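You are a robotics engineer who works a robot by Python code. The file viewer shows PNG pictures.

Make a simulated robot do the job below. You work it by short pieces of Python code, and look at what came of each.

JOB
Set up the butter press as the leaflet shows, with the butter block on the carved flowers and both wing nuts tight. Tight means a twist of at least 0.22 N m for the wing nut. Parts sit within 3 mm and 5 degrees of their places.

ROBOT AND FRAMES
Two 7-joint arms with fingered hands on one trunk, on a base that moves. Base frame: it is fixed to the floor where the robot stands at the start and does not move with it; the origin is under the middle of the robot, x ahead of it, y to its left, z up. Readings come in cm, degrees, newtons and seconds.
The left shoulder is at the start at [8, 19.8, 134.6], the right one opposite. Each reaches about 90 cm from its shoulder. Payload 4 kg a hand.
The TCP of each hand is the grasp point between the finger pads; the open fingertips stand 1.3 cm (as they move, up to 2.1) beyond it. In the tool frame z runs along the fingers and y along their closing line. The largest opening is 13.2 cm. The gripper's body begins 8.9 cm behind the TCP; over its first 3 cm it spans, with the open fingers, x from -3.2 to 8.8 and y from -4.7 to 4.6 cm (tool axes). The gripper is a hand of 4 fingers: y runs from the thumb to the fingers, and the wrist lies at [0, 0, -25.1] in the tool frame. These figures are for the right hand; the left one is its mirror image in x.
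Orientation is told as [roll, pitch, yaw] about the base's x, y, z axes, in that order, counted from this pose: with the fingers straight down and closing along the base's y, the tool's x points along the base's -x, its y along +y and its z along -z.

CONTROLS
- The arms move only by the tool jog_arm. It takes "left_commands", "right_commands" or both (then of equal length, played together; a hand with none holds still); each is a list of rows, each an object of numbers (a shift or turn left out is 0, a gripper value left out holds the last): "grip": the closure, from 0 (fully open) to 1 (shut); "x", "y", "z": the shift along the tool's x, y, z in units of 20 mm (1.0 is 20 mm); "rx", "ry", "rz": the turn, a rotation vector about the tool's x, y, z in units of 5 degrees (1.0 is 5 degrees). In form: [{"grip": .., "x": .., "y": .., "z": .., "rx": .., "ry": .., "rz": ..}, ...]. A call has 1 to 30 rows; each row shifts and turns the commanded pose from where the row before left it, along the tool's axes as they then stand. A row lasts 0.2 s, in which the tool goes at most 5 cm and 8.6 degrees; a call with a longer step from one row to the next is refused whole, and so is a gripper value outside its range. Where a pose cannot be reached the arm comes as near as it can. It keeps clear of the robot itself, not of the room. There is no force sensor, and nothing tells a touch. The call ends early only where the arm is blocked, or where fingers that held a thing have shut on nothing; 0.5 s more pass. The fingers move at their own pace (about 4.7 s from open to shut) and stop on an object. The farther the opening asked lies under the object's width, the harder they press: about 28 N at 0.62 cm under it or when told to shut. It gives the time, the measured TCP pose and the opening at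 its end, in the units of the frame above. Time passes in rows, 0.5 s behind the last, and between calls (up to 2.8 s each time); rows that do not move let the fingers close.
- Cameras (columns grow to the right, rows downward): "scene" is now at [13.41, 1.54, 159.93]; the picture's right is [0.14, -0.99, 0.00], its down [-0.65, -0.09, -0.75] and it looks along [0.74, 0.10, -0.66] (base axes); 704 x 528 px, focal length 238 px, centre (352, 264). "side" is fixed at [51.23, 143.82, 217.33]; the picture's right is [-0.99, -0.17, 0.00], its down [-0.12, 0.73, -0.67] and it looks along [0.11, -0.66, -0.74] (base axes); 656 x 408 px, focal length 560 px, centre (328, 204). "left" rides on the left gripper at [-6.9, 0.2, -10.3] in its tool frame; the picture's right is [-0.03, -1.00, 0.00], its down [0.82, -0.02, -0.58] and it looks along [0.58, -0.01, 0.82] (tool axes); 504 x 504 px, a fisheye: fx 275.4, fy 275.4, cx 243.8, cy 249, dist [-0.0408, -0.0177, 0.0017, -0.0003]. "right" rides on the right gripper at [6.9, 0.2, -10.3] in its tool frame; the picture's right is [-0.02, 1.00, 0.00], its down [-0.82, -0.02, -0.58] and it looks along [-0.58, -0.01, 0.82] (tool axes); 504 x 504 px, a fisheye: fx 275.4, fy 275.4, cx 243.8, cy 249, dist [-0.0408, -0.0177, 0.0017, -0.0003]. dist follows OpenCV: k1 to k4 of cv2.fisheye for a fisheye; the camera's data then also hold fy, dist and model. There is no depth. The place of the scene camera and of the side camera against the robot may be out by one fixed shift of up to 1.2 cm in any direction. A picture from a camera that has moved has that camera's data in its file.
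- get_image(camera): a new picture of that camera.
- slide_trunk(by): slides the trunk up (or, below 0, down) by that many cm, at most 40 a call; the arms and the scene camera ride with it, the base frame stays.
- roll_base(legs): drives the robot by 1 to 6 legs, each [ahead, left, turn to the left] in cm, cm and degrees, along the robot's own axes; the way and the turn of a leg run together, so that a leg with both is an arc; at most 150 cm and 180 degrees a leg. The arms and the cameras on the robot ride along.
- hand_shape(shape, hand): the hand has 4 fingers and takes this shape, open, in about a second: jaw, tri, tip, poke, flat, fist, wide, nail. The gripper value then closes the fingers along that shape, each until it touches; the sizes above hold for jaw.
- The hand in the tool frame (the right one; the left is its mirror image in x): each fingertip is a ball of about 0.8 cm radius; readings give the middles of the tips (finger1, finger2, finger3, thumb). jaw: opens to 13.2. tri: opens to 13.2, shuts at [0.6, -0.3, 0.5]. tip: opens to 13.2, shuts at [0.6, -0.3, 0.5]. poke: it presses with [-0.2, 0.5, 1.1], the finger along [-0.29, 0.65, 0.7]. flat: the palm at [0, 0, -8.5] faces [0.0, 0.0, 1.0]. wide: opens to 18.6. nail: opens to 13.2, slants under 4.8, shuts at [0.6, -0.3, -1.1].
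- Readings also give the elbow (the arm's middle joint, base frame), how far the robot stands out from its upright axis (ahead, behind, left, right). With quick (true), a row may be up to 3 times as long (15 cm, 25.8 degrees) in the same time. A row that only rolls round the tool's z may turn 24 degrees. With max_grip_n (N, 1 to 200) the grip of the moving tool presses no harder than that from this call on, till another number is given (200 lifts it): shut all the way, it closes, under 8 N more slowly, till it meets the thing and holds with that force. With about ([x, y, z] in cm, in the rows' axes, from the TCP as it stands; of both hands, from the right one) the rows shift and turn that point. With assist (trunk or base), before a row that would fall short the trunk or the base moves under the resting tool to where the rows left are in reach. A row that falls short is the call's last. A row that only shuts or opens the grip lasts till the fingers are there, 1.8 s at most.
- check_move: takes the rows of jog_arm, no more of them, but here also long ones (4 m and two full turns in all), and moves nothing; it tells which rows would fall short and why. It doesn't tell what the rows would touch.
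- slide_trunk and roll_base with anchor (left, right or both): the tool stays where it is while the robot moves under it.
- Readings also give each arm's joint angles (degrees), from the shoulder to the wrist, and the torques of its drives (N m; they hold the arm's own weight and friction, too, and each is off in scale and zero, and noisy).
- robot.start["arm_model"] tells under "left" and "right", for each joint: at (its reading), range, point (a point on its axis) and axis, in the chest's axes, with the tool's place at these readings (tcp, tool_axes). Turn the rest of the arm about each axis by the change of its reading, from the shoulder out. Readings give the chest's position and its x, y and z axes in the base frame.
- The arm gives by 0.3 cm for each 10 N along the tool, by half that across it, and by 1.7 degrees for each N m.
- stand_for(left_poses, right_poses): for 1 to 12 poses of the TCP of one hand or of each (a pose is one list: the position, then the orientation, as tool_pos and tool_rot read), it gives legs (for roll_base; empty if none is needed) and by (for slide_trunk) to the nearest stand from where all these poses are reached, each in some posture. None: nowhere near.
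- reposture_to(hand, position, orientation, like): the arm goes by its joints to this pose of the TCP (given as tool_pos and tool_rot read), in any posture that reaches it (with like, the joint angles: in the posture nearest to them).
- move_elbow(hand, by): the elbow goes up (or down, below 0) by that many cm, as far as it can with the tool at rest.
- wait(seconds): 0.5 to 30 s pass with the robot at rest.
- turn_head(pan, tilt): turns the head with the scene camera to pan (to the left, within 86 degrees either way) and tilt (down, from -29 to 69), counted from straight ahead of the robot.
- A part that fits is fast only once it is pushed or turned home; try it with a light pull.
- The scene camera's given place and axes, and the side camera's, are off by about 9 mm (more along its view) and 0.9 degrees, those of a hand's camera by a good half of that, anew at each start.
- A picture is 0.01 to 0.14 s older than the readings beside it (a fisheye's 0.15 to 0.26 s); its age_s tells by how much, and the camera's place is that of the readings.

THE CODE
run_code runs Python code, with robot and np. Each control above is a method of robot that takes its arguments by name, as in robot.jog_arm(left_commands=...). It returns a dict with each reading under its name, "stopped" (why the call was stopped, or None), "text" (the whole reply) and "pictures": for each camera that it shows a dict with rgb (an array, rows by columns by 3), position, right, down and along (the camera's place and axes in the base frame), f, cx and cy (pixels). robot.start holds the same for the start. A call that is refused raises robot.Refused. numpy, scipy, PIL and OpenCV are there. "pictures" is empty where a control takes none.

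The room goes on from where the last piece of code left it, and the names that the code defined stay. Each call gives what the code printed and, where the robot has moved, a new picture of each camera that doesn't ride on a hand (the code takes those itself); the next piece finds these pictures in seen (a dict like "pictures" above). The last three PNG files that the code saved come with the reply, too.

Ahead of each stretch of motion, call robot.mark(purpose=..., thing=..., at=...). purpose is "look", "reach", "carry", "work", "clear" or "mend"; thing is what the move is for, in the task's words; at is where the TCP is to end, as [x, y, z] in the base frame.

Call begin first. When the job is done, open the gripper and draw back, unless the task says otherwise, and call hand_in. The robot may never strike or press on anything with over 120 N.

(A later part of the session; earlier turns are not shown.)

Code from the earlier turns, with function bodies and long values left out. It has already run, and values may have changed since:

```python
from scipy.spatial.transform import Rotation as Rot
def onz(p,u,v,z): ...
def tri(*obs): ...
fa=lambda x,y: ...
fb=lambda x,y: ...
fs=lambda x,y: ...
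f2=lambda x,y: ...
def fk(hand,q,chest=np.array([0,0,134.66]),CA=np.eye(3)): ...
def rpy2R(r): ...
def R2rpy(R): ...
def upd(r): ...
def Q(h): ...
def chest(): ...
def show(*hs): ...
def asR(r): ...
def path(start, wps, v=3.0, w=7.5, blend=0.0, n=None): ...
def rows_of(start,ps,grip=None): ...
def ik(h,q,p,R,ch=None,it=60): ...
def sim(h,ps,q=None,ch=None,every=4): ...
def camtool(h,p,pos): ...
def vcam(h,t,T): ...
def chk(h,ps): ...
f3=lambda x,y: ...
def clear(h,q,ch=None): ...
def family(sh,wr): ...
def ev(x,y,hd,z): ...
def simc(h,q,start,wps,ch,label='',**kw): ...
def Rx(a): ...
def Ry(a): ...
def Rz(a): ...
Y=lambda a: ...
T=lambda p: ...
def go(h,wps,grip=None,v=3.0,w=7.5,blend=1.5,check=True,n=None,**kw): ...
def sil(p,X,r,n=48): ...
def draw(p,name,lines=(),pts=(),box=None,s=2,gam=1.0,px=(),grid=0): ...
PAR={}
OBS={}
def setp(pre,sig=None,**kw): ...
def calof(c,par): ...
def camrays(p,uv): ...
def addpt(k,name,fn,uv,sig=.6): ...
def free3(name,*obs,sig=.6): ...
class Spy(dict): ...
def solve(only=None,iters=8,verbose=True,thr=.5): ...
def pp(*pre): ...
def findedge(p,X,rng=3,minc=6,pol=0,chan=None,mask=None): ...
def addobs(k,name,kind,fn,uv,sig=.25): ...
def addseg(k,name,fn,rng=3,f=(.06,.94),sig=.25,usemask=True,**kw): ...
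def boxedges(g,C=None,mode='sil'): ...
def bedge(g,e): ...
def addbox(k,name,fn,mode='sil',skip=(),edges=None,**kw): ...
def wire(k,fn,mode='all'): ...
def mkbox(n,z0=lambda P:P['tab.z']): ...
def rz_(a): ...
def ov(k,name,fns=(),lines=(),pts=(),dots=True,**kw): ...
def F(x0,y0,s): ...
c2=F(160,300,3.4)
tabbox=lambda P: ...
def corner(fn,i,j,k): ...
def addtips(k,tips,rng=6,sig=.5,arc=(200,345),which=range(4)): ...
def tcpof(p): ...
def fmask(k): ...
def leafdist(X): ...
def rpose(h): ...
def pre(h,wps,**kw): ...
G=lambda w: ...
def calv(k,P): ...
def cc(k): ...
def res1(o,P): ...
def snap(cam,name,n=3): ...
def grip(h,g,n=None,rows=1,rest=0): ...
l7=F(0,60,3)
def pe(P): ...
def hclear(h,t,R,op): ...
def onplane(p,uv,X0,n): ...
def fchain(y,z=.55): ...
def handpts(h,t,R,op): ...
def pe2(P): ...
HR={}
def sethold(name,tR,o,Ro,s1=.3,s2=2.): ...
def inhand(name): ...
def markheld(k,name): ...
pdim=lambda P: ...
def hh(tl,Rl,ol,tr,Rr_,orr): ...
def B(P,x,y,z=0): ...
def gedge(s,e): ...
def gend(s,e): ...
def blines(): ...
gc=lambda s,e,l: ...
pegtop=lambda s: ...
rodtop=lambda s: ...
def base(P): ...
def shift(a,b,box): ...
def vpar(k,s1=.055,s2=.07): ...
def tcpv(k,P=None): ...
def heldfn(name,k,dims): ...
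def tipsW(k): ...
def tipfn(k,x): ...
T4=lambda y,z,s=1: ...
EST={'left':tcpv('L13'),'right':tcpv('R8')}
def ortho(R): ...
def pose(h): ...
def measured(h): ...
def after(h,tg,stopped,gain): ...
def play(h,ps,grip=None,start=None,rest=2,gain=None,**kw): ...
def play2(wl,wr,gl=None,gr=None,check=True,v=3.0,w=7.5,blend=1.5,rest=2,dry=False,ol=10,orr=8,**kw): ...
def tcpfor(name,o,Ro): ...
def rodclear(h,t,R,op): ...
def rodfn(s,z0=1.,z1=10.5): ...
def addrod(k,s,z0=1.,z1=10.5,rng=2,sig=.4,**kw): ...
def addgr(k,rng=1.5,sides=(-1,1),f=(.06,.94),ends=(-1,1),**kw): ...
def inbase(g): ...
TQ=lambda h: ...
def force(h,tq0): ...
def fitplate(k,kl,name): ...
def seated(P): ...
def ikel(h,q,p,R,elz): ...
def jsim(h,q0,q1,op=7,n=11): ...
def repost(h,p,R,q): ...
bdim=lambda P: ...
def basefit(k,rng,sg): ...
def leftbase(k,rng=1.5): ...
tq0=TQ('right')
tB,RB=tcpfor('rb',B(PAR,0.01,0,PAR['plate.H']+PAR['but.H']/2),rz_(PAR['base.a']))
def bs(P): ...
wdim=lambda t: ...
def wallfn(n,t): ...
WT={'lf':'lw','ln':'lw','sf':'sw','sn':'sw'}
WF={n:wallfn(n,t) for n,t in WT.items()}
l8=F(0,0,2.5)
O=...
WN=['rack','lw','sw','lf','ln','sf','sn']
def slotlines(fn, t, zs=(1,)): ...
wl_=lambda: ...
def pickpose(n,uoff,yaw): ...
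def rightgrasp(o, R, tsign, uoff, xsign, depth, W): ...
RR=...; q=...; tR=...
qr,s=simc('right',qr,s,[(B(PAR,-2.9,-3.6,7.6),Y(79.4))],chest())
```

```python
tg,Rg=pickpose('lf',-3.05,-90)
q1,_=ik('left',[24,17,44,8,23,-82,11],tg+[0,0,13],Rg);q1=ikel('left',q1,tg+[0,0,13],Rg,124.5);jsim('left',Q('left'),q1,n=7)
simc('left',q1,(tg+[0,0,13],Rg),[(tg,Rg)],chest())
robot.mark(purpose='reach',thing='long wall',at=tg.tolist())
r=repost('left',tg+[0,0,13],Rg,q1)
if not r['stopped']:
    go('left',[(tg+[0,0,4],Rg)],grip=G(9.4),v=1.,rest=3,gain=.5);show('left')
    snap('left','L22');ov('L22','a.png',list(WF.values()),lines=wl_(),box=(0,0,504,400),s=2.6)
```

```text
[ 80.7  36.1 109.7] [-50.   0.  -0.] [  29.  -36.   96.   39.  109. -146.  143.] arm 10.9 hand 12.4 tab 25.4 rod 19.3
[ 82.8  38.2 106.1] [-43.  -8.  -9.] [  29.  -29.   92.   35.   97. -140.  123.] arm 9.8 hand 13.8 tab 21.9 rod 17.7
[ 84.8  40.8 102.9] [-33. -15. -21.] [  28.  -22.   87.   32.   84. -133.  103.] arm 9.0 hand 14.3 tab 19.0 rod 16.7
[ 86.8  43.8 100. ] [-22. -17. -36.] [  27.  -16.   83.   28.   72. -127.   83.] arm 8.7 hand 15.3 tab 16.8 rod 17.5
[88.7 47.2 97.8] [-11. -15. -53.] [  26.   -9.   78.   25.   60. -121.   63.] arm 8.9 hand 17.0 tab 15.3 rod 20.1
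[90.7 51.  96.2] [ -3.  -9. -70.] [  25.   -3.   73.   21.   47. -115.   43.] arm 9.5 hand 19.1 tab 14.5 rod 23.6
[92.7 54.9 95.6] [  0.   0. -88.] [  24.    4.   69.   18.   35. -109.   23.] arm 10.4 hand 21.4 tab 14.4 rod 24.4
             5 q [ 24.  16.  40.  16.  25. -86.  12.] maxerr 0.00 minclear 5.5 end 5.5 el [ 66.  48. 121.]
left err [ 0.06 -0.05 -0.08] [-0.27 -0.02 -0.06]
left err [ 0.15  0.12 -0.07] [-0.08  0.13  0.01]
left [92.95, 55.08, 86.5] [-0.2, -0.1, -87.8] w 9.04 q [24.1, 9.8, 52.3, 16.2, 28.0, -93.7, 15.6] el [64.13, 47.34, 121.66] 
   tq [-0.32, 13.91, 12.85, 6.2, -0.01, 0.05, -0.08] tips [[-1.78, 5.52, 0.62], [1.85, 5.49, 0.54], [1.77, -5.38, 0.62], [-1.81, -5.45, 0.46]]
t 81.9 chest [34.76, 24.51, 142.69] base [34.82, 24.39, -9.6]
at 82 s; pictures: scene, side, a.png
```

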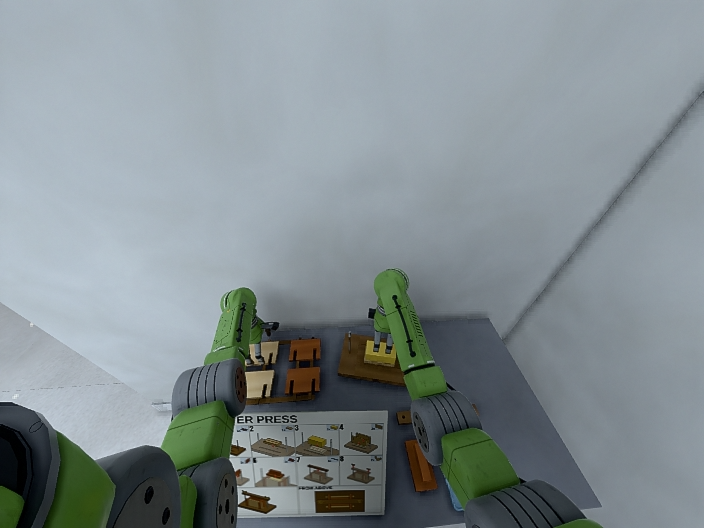

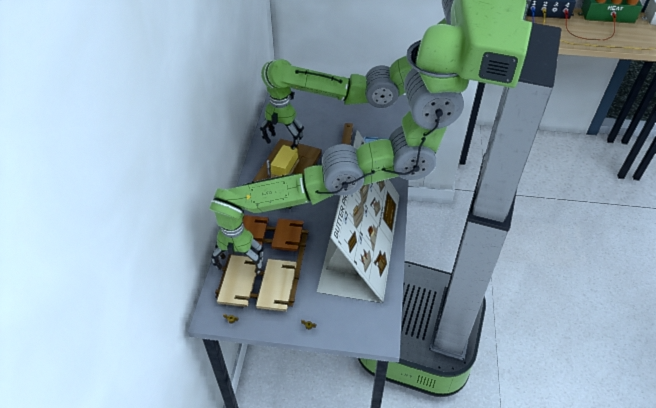

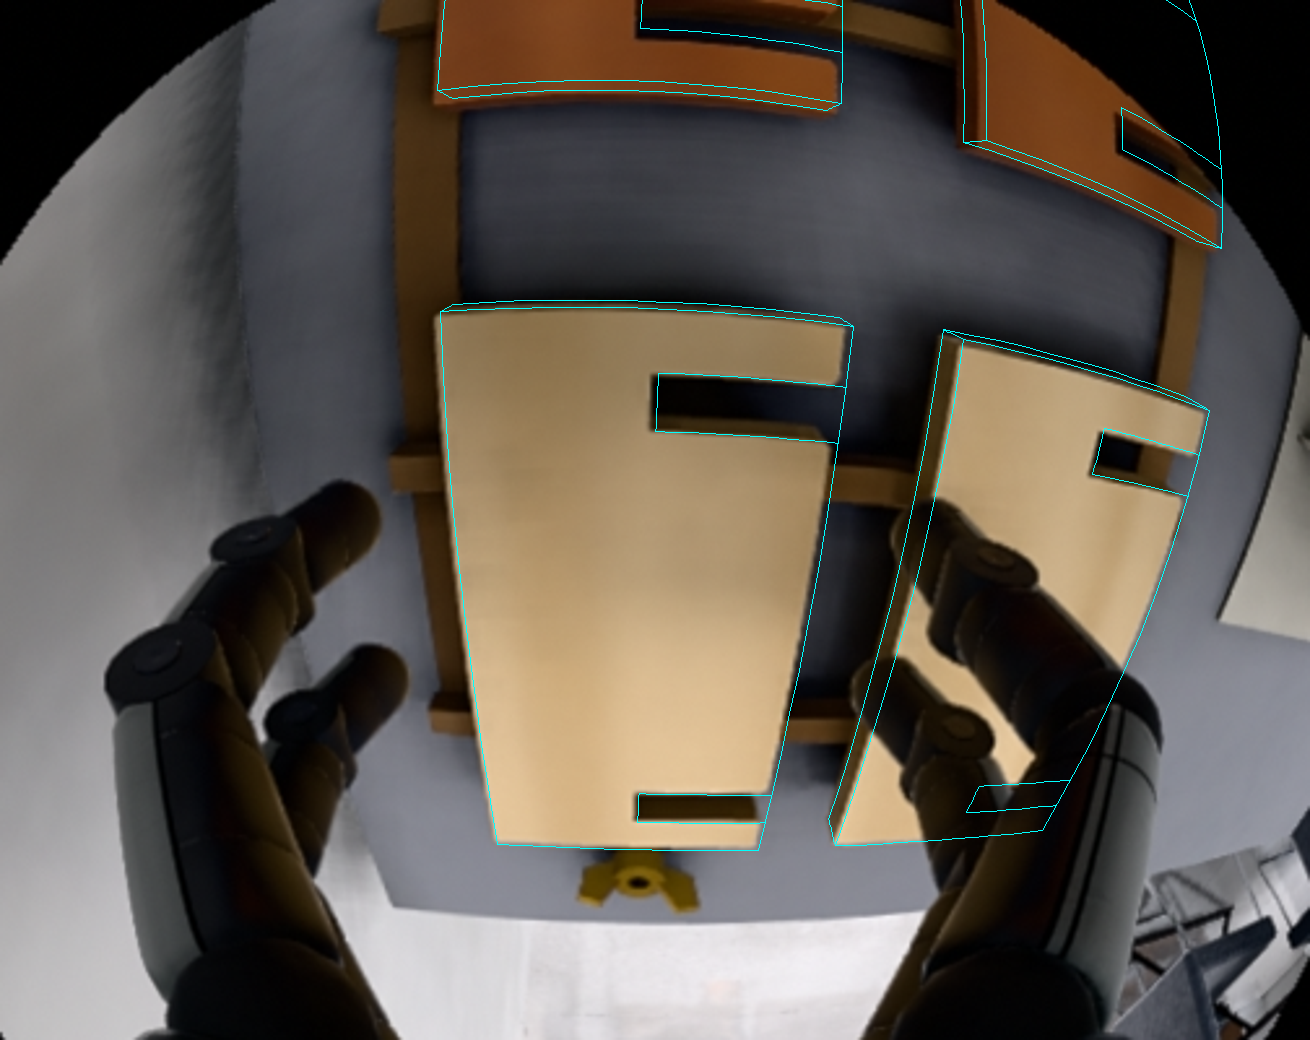

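```python
def addwall(k,name,fn,t,rng=2,mode='all',zs=(1,),slots=True,sig=.25,**kw):
    addbox(k,name,fn,rng=rng,mode=mode,sig=sig,**kw)
    if slots:
        for nm,g in slotlines(fn,t,zs).items(): addseg(k,name+nm,g,rng=rng,f=(.2,.8),sig=sig*1.2)
def purge(thr=.9,pre=None):
    for k in list(OBS):
        o=OBS[k]
        if o['kind']!='pt' and not k[1].startswith('tip') and (pre is None or k[0] in pre) and np.median(np.abs(res1(o,PAR)))>thr: del OBS[k]
for rng in(4,1.5):
    for n in WT: addwall('L22',n,WF[n],WT[n],rng=rng,mode='sil',skip=[(1,0,0),(2,0,0),(2,0,1)] if n[0]=='l' else [(2,1,0),(2,1,1)])
    for n in('lf','ln'):addbox('L22',n,WF[n],edges=[(1,0,1)],rng=rng)
    for n in('sf','sn'):addwall('L21',n,WF[n],WT[n],rng=min(rng,2.5),mode='sil',sig=.4)
    solve(thr=1.,iters=4)
purge(1.);solve(thr=.8,iters=4);pp('left','right','tab',*WN,'v_L22','base','gr')
f26=F(0,0,2.6);o,R,_,_=WF['lf'](PAR)
print('rail',[R.T@(onz(cc('L22'),*f26(*a),PAR['tab.z']+PAR['rack.z'])-o) for a in[(392,457),(392,492),(860,466),(860,501),(432,712),(432,733)]])
ov('L22','a.png',list(WF.values()),lines=wl_(),box=(100,0,504,400),s=3)
```

```text
n 668 med res 0.15 bad: [(('L21', 'bs(2, 1, 0)'), 1.1), (('L8', 'lf(0, 1, 0)'), 1.4), (('L21', 'sfs-1-11'), 1.1), (('L21', 'sns-1-11'), 1.1), (('L21', 'sns111'), 1.5)]
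n 670 med res 0.15 bad: [(('L21', 'bs(2, 1, 0)'), 1.1), (('L8', 'lf(0, 1, 0)'), 1.4), (('L21', 'sfs-1-11'), 1.1), (('L21', 'sns-1-11'), 1.2), (('L21', 'sns111'), 1.5)]
n 665 med res 0.14 bad: [(('L0', 'tabc01'), 1.0), (('L3', 'tabc01'), 0.8), (('R6', 'tip2'), 0.9), (('R16', 'rb(1, 0, 0)'), 0.9), (('R17', 'bs(2, 0, 1)'), 0.9), (('L8', 'lnc00'), 0.9), (('L10', 'sf(0, 1, 0)'), 1.0)]
left 0=-0.01(0.01) 1=0.03(0.01) 2=-0.40(0.02) 3=-0.03(0.04) 4=-0.19(0.03) 5=-0.37(0.03)
right 0=-0.14(0.01) 1=-0.21(0.01) 2=0.19(0.02) 3=-0.01(0.03) 4=0.05(0.04) 5=0.33(0.03)
tab z=79.88(0.03) x0=47.83(0.03) y1=71.21(0.05) y0=-42.39(0.12) x1=105.41(0.19) a=2.39(0.03) t=2.77(0.04)
rack z=1.58(0.05)
lw L=16.11(0.02) W=8.46(0.02) H=1.20(0.02) s=6.06(0.01) sw=1.27(0.01) sd=3.97(0.01)
sw L=11.11(0.03) W=7.95(0.02) H=1.19(0.02) s=3.72(0.01) sw=1.43(0.03) sd=4.01(0.02)
lf x=92.65(0.03) y=58.05(0.03) a=92.41(0.08)
ln x=81.51(0.03) y=57.57(0.02) a=92.45(0.11)
sf x=93.69(0.03) y=39.47(0.03) a=92.50(0.15)
sn x=82.54(0.02) y=38.99(0.03) a=92.42(0.14)
v_L22 0=0.06(0.03) 1=0.06(0.03) 2=0.04(0.03) 3=-0.09(0.06) 4=0.02(0.05) 5=0.07(0.05)
base x=89.59(0.02) y=12.00(0.02) a=79.35(0.04) L=27.80(0.03) W=15.93(0.01) H=2.90(0.04) f=0.47(0.04)
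gr off=3.62(0.00) w=1.33(0.00) L=16.29(0.02) d=0.60(0.30)
rail [array([-4.45, -5.9 , -0.6 ]), array([-3.52, -6.01, -0.6 ]), array([-4.5,  5.4, -0.6]), array([-3.57,  5.55, -0.6 ]), array([ 3.56, -5.88, -0.6 ]), array([ 4.41, -6.02, -0.6 ])]
at 82 s; pictures: a.png
```

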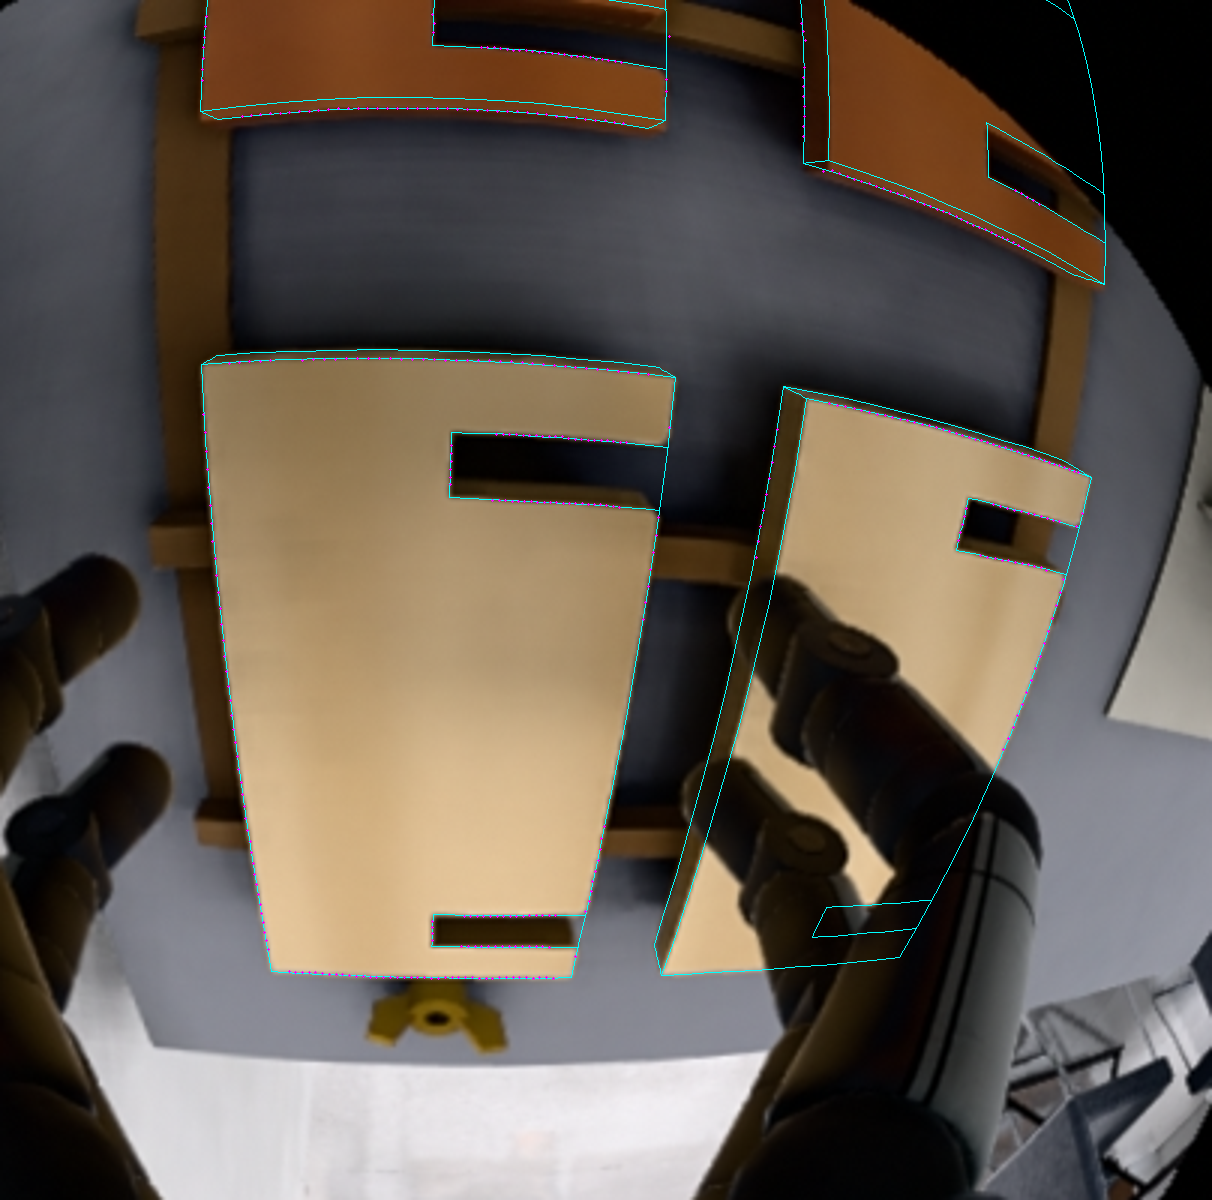

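```python
for k in list(OBS):
    if k[0]=='L22' and k[1][:2] in('sf','sn'): del OBS[k]
def pickpose(n,uoff,yaw,tilt=0,hz=.05):
    o,R,_,_=WF[n](PAR);Rg=Rot.from_rotvec(np.radians(tilt)*R[:,1]).as_matrix()@Y(PAR[n+'.a']-90+yaw)
    return o+uoff*R[:,0]+[0,0,hz]-.55*Rg[:,2],Rg
EST['left']=tcpv('L22');tg,Rg=pickpose('lf',-3.1,-90,4.)
o,R,_,_=WF['lf'](PAR);print((T4(5,.55)@Rg.T+tg-o)@R)
assert ((T4(5,.55)@Rg.T+tg-o)@R)[1,2]>.1
tq0=TQ('left')
go('left',[(tg+[0,0,2],Rg,1.),(tg,Rg,.7)],blend=.5,rest=0)
grip('left',G(8.05),11,rest=1)
sethold('hlf',pose('left'),o,R,.2,1.5)
robot.mark(purpose='carry',thing='long wall',at=[85,28,107])
go('left',[(tg+[0,0,1.2],Rg)],v=.4);show('left')
snap('left','L23');f=heldfn('hlf','L23',wdim('lw'));ov('L23','a.png',[f,WF['ln']],lines=[sil(cc('L23'),X,.8) for X in tipsW('L23')],box=(60,40,464,400),s=3)
```

```text
[[-1.3  -5.   -0.08]
 [-4.9  -5.    0.18]
 [-4.9   5.    0.18]
 [-1.3   5.   -0.08]]
left err [-0.11 -0.15 -0.02] [ 0.13 -0.13 -0.13]
left [92.7, 54.85, 82.55] [0.1, -3.9, -87.8] w 8.16 q [25.9, 15.7, 40.3, 17.5, 29.9, -88.4, 10.5] el [65.16, 48.5, 119.99] 
   tq [-0.44, 14.73, 12.43, 5.89, 0.08, 0.11, -0.12] tips [[-1.8, 4.81, 0.45], [1.81, 4.84, 0.5], [1.78, -4.91, 0.65], [-1.83, -4.93, 0.51]]
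t 85.5 chest [34.78, 24.52, 142.65] base [34.82, 24.39, -9.6]
left err [-0.1  -0.25  0.04] [ 0.1  -0.18 -0.16]
left [92.71, 54.78, 83.81] [0.1, -3.9, -87.8] w 8.15 q [25.9, 13.6, 43.9, 18.0, 30.9, -90.8, 11.6] el [64.79, 48.38, 120.23] 
   tq [-0.19, 15.11, 13.03, 6.12, 0.1, 0.0, -0.09] tips [[-1.81, 4.96, 0.4], [1.81, 4.84, 0.5], [1.78, -4.91, 0.65], [-1.83, -4.93, 0.51]]
t 86.8 chest [34.8, 24.54, 142.65] base [34.82, 24.39, -9.6]
at 87 s; pictures: scene, side, a.png
```

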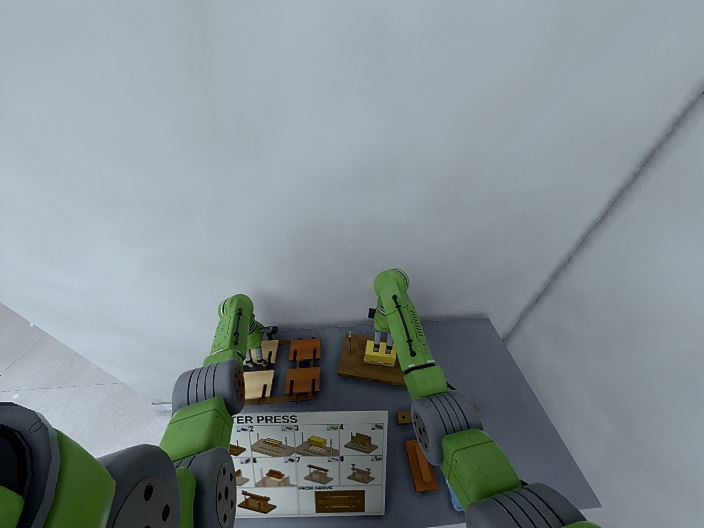

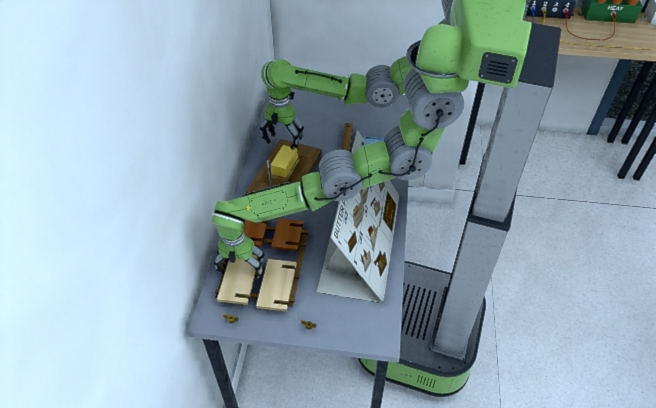

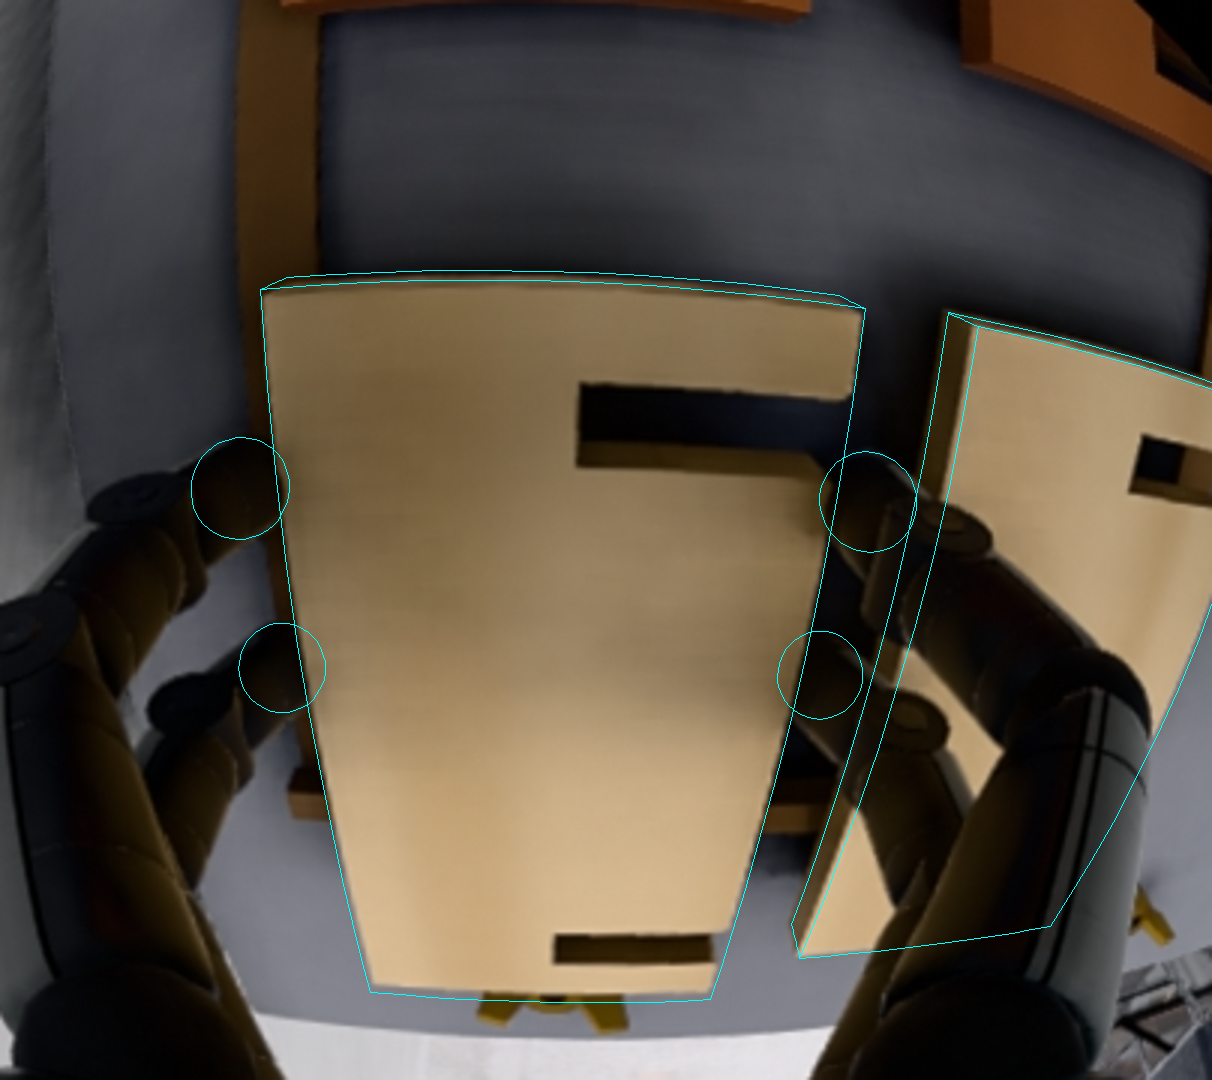

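```python
def fitheld(k,name,t,frm=None,rngs=(4,1.5),zs=(1,),extra=(),**kw):
    if frm: a,Ra=inhand(frm);tt,R=tcpv(k);sethold(name,(tt,R),tt+R@a,R@Ra,.2,1.5)
    f=heldfn(name,k,wdim(t))
    for rng in rngs: addwall(k,name,f,t,rng=rng,zs=zs,**kw);solve([name,*extra],iters=5,verbose=rng==rngs[-1],thr=.7)
    pp(name);return f
TOP=[(0,0,1),(0,1,1),(1,0,1),(1,1,1)]
fitheld('L23','hlf','lw',edges=TOP)
go('left',[(tg+[0,0,3.2],Rg)],v=.6);snap('left','L24')
f=fitheld('L24','hlf2','lw','hlf',edges=TOP)
```

```text
n 10 med res 0.16 bad: []
hlf 0=3.21(0.01) 1=-0.00(0.00) 2=0.58(0.02) 3=0.21(0.19) 4=-0.92(0.10) 5=-0.15(0.05)
left err [ 0.05 -0.13 -0.04] [ 0.12 -0.27 -0.13]
n 10 med res 0.13 bad: []
hlf2 0=3.22(0.01) 1=-0.00(0.00) 2=0.59(0.02) 3=-0.17(0.20) 4=0.20(0.12) 5=-0.00(0.05)
at 88 s; pictures: scene, side
```

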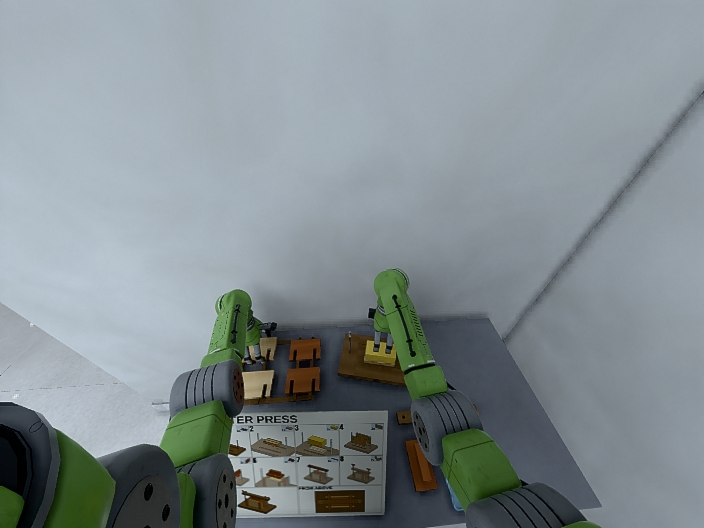

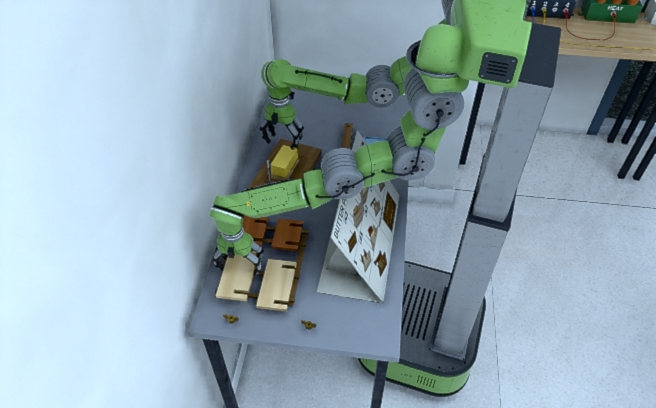

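```python
def objclear(name,dims,ps):
    a,Ra=inhand(name);d=dims(PAR)/2;g=np.array([[x,y,z] for x in np.linspace(-1,1,9) for y in np.linspace(-1,1,5) for z in(-1,1)])*d;out=[]
    for t,R in ps:
        X=(g@Ra.T+a)@R.T+t;m=99
        for s in(-1,1):
            e=X-rodtop(s)(PAR);e[:,2]=np.maximum(e[:,2],0);m=min(m,np.linalg.norm(e,axis=1).min()-.35)
        out.append([leafdist(X).min(),m,103-X[:,0].max()])
    return np.min(out,0).round(1)
def meetpose(name,oW,roll=-62,flip=False):
    # wall length along x, top edge up and toward -y
    RW=Rx(roll)@(Rz(180) if not flip else np.eye(3));return tcpfor(name,oW,RW)+(RW,)
oW=np.array([82.5,27,106.]);tH,RH,RW=meetpose('hlf2',oW);tR,RR=rightgrasp(oW,RW,1,3.0,1,.9,8.46);print(tH,R2rpy(RH),tR,R2rpy(RR))
wl=[(tg+[0,0,8],Rg,2.),(tH,RH)];p,R=pose('right');wr=[(p+[0,0,6],R),(tR-4.5*RR[:,2],RR)]
pre('left',wl);pre('right',wr);pl,pr=play2(wl,wr,dry=True,ol=8.2,orr=6,w=6.5)
print(objclear('hlf2',wdim('lw'),pl),min(rodclear('right',*a,6) for a in pr),min(rodclear('left',*a,8) for a in pl),hh(tH,RH,8.2,tR,RR,3))
play2(wl,wr,gr=G(3.0),ol=8.2,orr=6,w=6.5);show()
snap('left','L25');snap('right','R18')
f=fitheld('L25','hlf3','lw','hlf2',edges=TOP)
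ov('L25','a.png',[f],lines=[sil(cc('L25'),X,.8) for X in tipsW('R18')],s=2.2);ov('R18','b.png',[f],lines=[sil(cc('R18'),X,.8) for X in tipsW('L25')],s=2.2)
```

```text
[ 85.68  27.68 106.37] [-62.    -1.67   2.82] [ 79.5   25.2  109.38] [28. -0. -0.]
left         17 q [  20.  -27.   94.   18.   99. -115.  118.] maxerr 0.01 minclear 6.8 end 8.1 el [ 55.  44. 124.]
right        14 q [ -20.  -17.   89.   45.   83. -140.  -14.] maxerr 0.00 minclear 8.0 end 15.5 el [ 51.   6. 125.]
rows 19 hand-hand 1.4
[8.8 7.6 5.8] 8.864738038653295 8.433098515349275 0.41705123167249236
rows 19 hand-hand 1.4
left err [-0.06 -0.15 -0.02] [ 0.15  0.05 -0.26]
right err [-0.03 -0.06  0.1 ] [0.03 0.02 0.23]
left [85.54, 27.49, 106.28] [-61.9, -1.5, 2.5] w 8.18 q [19.8, -27.2, 86.0, 31.6, 101.9, -118.8, 125.2] el [53.72, 44.29, 121.77] 
   tq [0.02, 8.05, 13.7, 6.73, 1.29, 0.57, -0.11] tips [[-1.81, 4.96, 0.4], [1.75, 4.92, 0.51], [1.78, -4.91, 0.65], [-1.83, -4.93, 0.51]]
right [79.51, 23.11, 113.45] [28.1, 0.0, 0.2] w 3.07 q [-20.1, -10.2, 73.1, 61.8, 97.1, -155.2, 2.6] el [52.58, 5.93, 121.25] 
   tq [0.19, 10.39, 11.62, 5.83, 0.41, 0.4, 0.04] tips [[1.74, 2.35, 0.54], [-1.82, 2.27, 0.45], [-1.84, -2.25, 0.51], [1.8, -2.36, 0.59]]
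t 92.8 chest [34.84, 24.45, 142.37] base [34.82, 24.39, -9.6]
n 10 med res 0.17 bad: []
hlf3 0=3.19(0.01) 1=0.03(0.01) 2=0.56(0.01) 3=0.29(0.22) 4=0.15(0.09) 5=0.11(0.05)
at 93 s; pictures: scene, side, a.png, b.png
```

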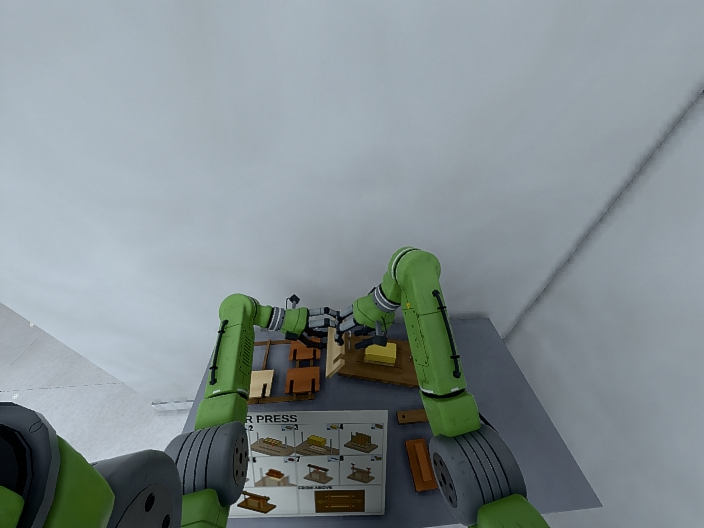

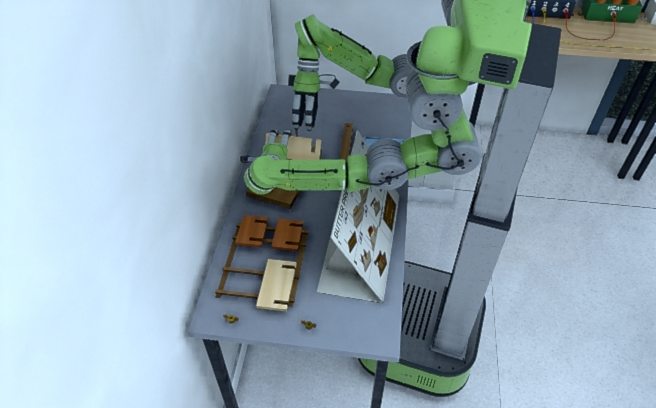

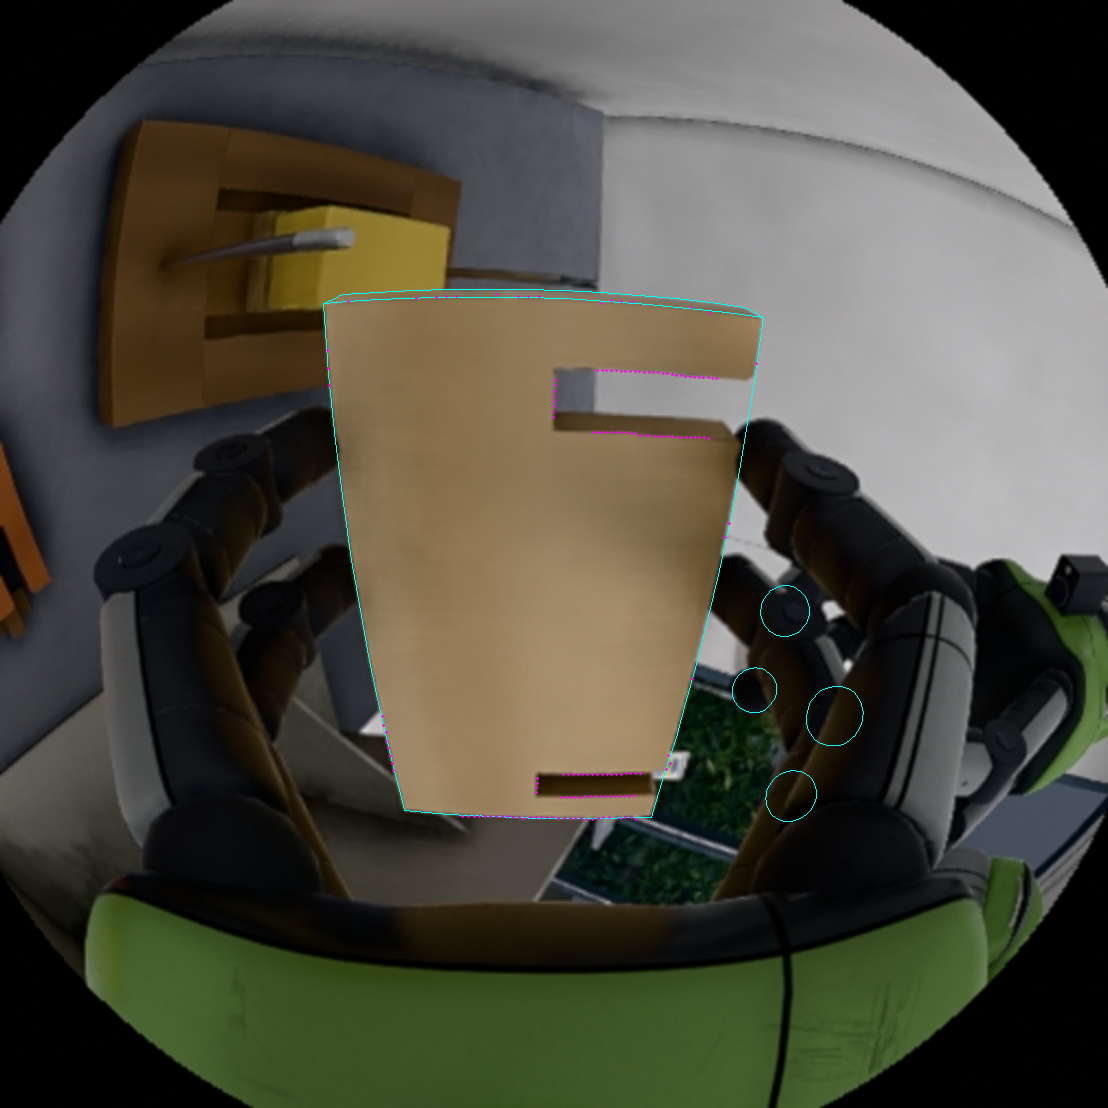

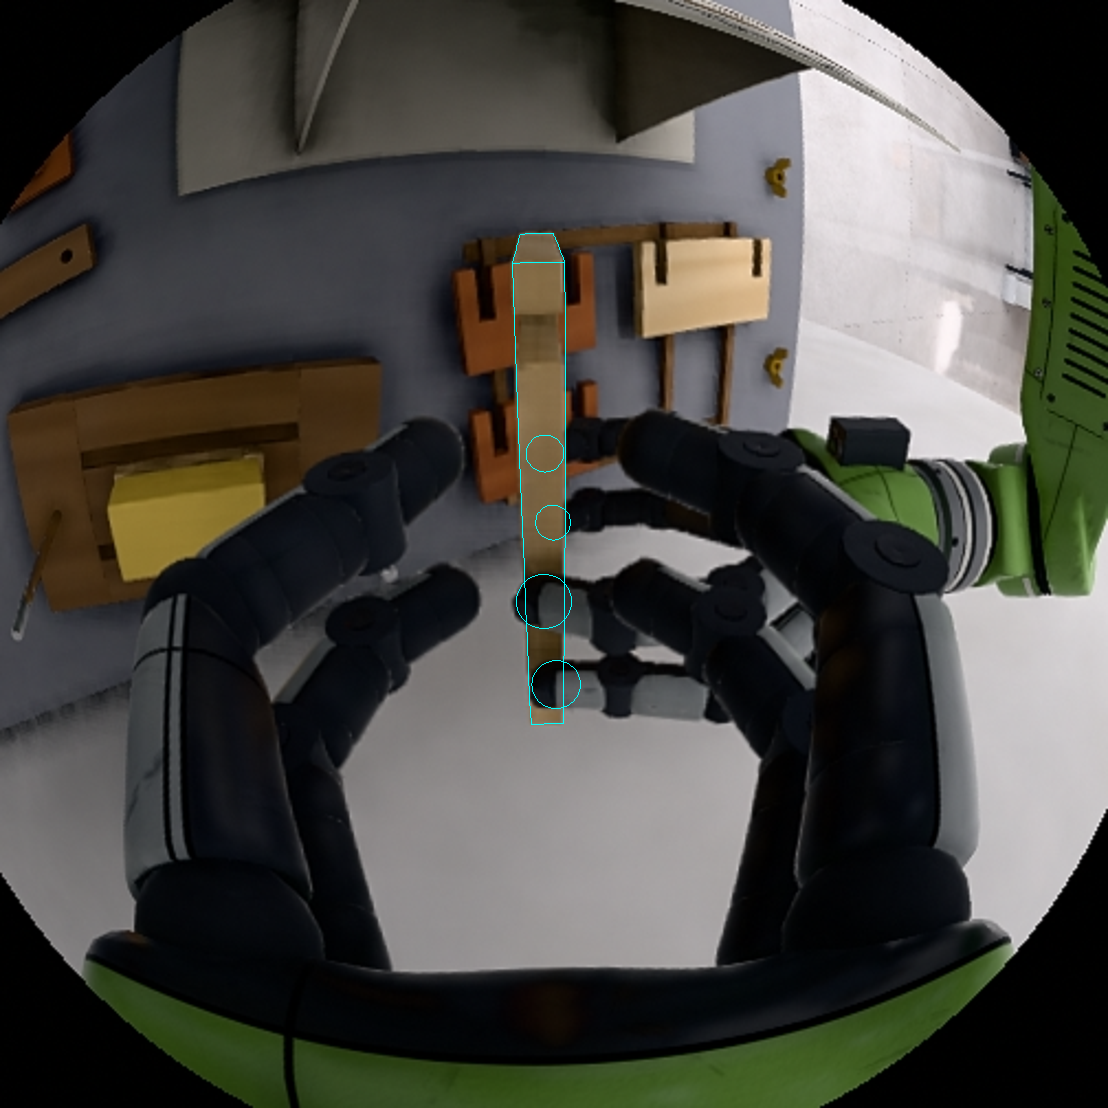

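```python
def rtake(k,name,f,tsign,uoff,W,depth=.9):
    for rng in(2.5,1.5): addbox(k,name,f,rng=rng,mode='all',f=(.06,.94),minc=5);solve([name,'v_'+k],verbose=False,iters=5)
    EST['right']=tcpv(k);o,R,_,_=f(PAR);tR,RR=rightgrasp(o,R,tsign,uoff,np.sign(pose('right')[1][:,0]@R[:,0]),depth,W)
    print('step',pose('right')[1].T@(tR-pose('right')[0]));return o,R,tR,RR
o,R,tR,RR=rtake('R18','hlf3',f,1,3.0,8.46)
robot.mark(purpose='reach',thing='long wall',at=tR.tolist())
go('right',[(tR,RR)],v=1.2,rest=0)
grip('right',G(.7),16,rest=2);sethold('rlf',(tR,RR),o,R,.2,1.5)
snap('right','R19');snap('left','L26');fr=heldfn('rlf','R19',wdim('lw'))
ov('R19','b.png',[fr],lines=[sil(cc('R19'),X,.8) for X in tipsW('R19')],box=(100,60,420,420),s=3,gam=.7);ov('L26','a.png',[fr],lines=[sil(cc('L26'),X,.8) for X in tipsW('R19')],box=(120,100,440,420),s=3,gam=.7)
```

```text
step [-0.03  0.01  4.54]
right err [-0.03  0.11 -0.01] [ 0.   -0.17 -0.23]
right [79.49, 25.28, 109.29] [28.0, -0.2, -0.6] w 1.16 q [-23.3, -9.6, 64.1, 66.6, 85.3, -143.2, -6.3] el [51.93, 6.67, 118.76] 
   tq [0.55, 11.58, 11.98, 6.12, 0.41, 0.41, 0.04] tips [[1.84, 1.15, 0.38], [-1.79, 1.19, 0.33], [-1.77, -1.04, 0.4], [1.92, -1.15, 0.41]]
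t 96.0 chest [34.8, 24.45, 142.37] base [34.82, 24.39, -9.6]
at 96 s; pictures: scene, side, b.png, a.png
```

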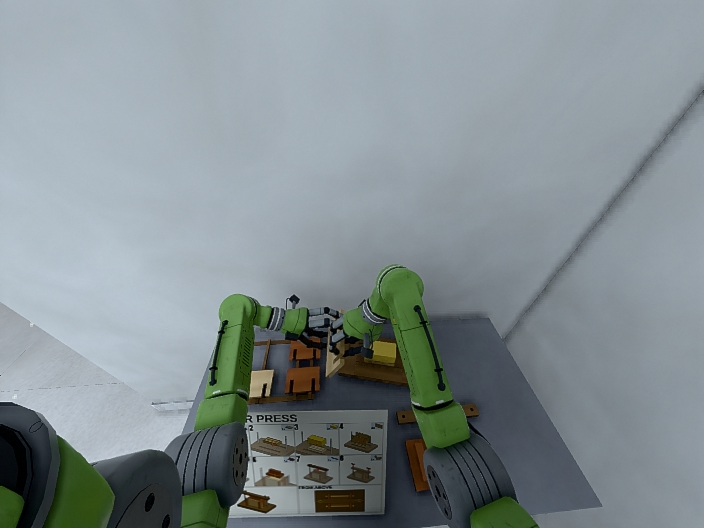

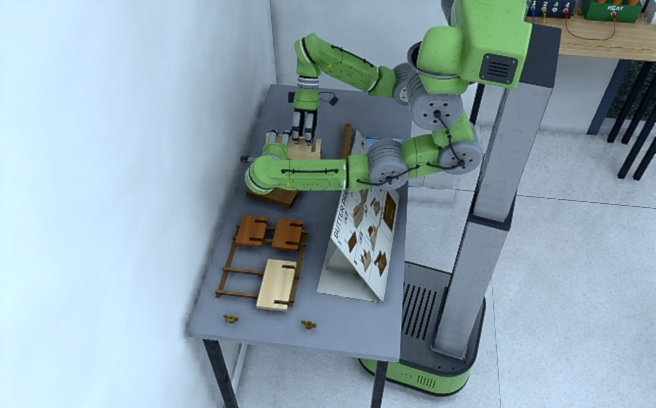

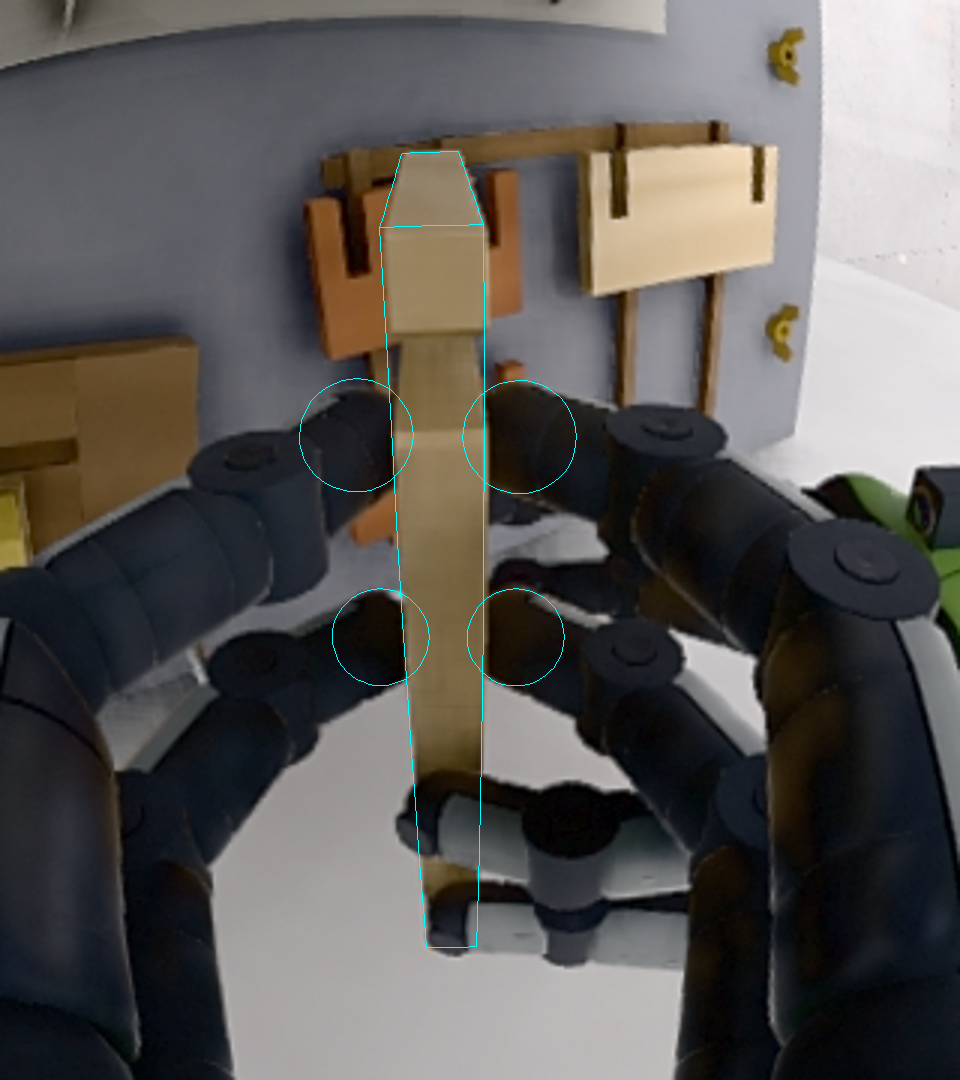

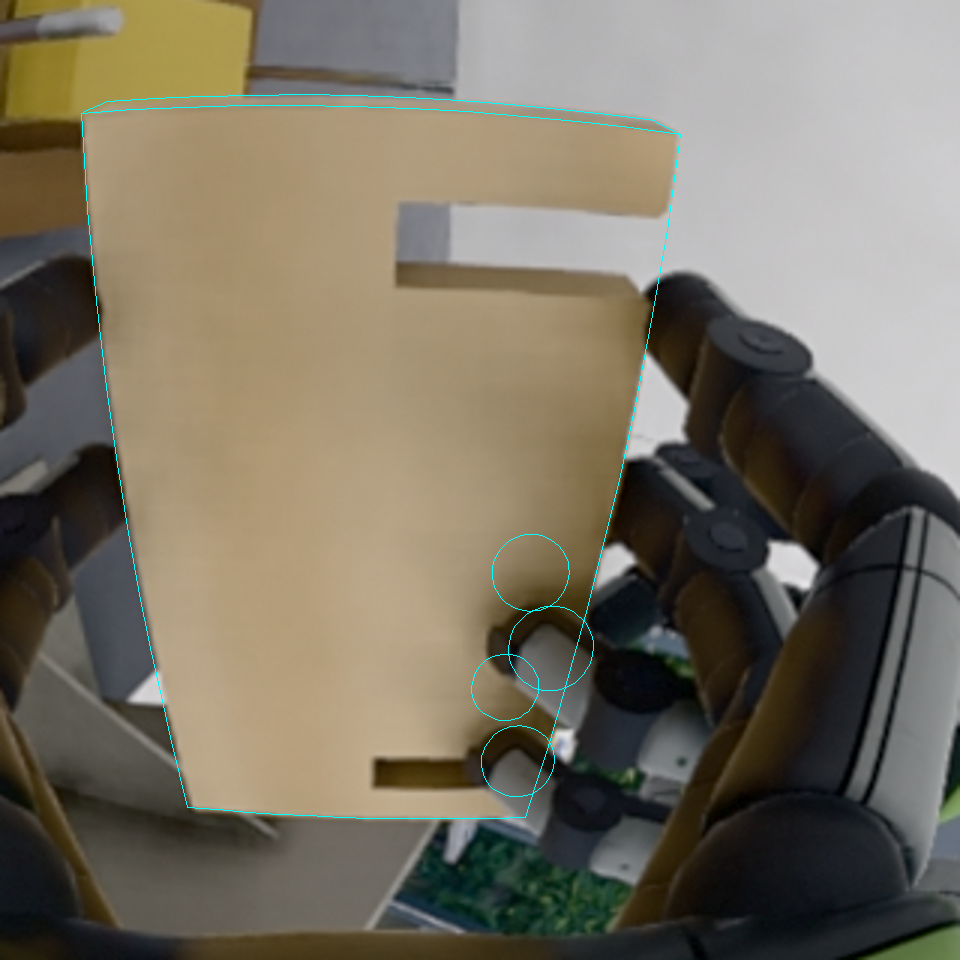

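```python
def lrelease(op,thing,d=8):
    t,R=pose('left');robot.mark(purpose='clear',thing=thing,at=(t-d*R[:,2]).tolist())
    grip('left',G(op));go('left',[(t-2*R[:,2],R,1.),(t-d*R[:,2],R,2.5)],blend=1);show('right')
lrelease(9.8,'long wall')
snap('right','R20');snap('left','L27');fr=heldfn('rlf','R20',wdim('lw'))
for rng in(5,3,1.5):
    addbox('R20','rlf',fr,rng=rng,mode='all',minc=5);addwall('L27','rlf',fr,'lw',rng=min(rng,3),mode='sil');leftbase('L27');solve(['rlf','v_R20','v_L27'],verbose=rng<2,thr=.7,iters=5)
pp('rlf');print(HR['rlf'])
ov('R20','b.png',[fr],box=(100,60,420,420),s=3,gam=.7);ov('L27','a.png',[fr,base],box=(40,40,440,360),s=3,gam=.7)
```

```text
left [85.52, 27.5, 106.31] [-61.9, -1.6, 2.8] w 9.72 q [19.8, -27.4, 86.1, 31.7, 101.8, -118.5, 125.2] el [53.72, 44.29, 121.77] 
   tq [-0.36, 8.12, 13.02, 6.28, 1.01, 0.5, -0.1] tips [[-1.78, 5.62, 0.61], [1.84, 5.48, 0.46], [1.83, -5.63, 0.56], [-1.72, -5.75, 0.51]]
t 97.4 chest [34.8, 24.45, 142.37] base [34.82, 24.39, -9.6]
left err [ 0.   -0.09  0.19] [0.07 0.01 0.19]
right [79.54, 25.24, 109.3] [28.0, -0.2, -0.7] w 1.16 q [-23.3, -9.6, 64.8, 66.1, 85.8, -143.9, -5.6] el [52.15, 6.88, 118.96] 
   tq [0.42, 11.43, 11.93, 6.25, 0.53, 0.57, 0.01] tips [[1.84, 1.15, 0.38], [-1.79, 1.19, 0.33], [-1.77, -1.04, 0.4], [1.92, -1.15, 0.41]]
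t 99.0 chest [34.79, 24.47, 142.06] base [34.82, 24.39, -9.6]
n 24 med res 0.19 bad: [(('L27', 'rlfs1-11'), 0.8)]
rlf 0=-2.99(0.01) 1=-0.03(0.01) 2=3.62(0.01) 3=0.79(0.12) 4=0.38(0.05) 5=0.33(0.06)
[[ 1.  0.  0.]
 [-0. -0.  1.]
 [-0. -1.  0.]]
at 99 s; pictures: scene, side, b.png, a.png
```

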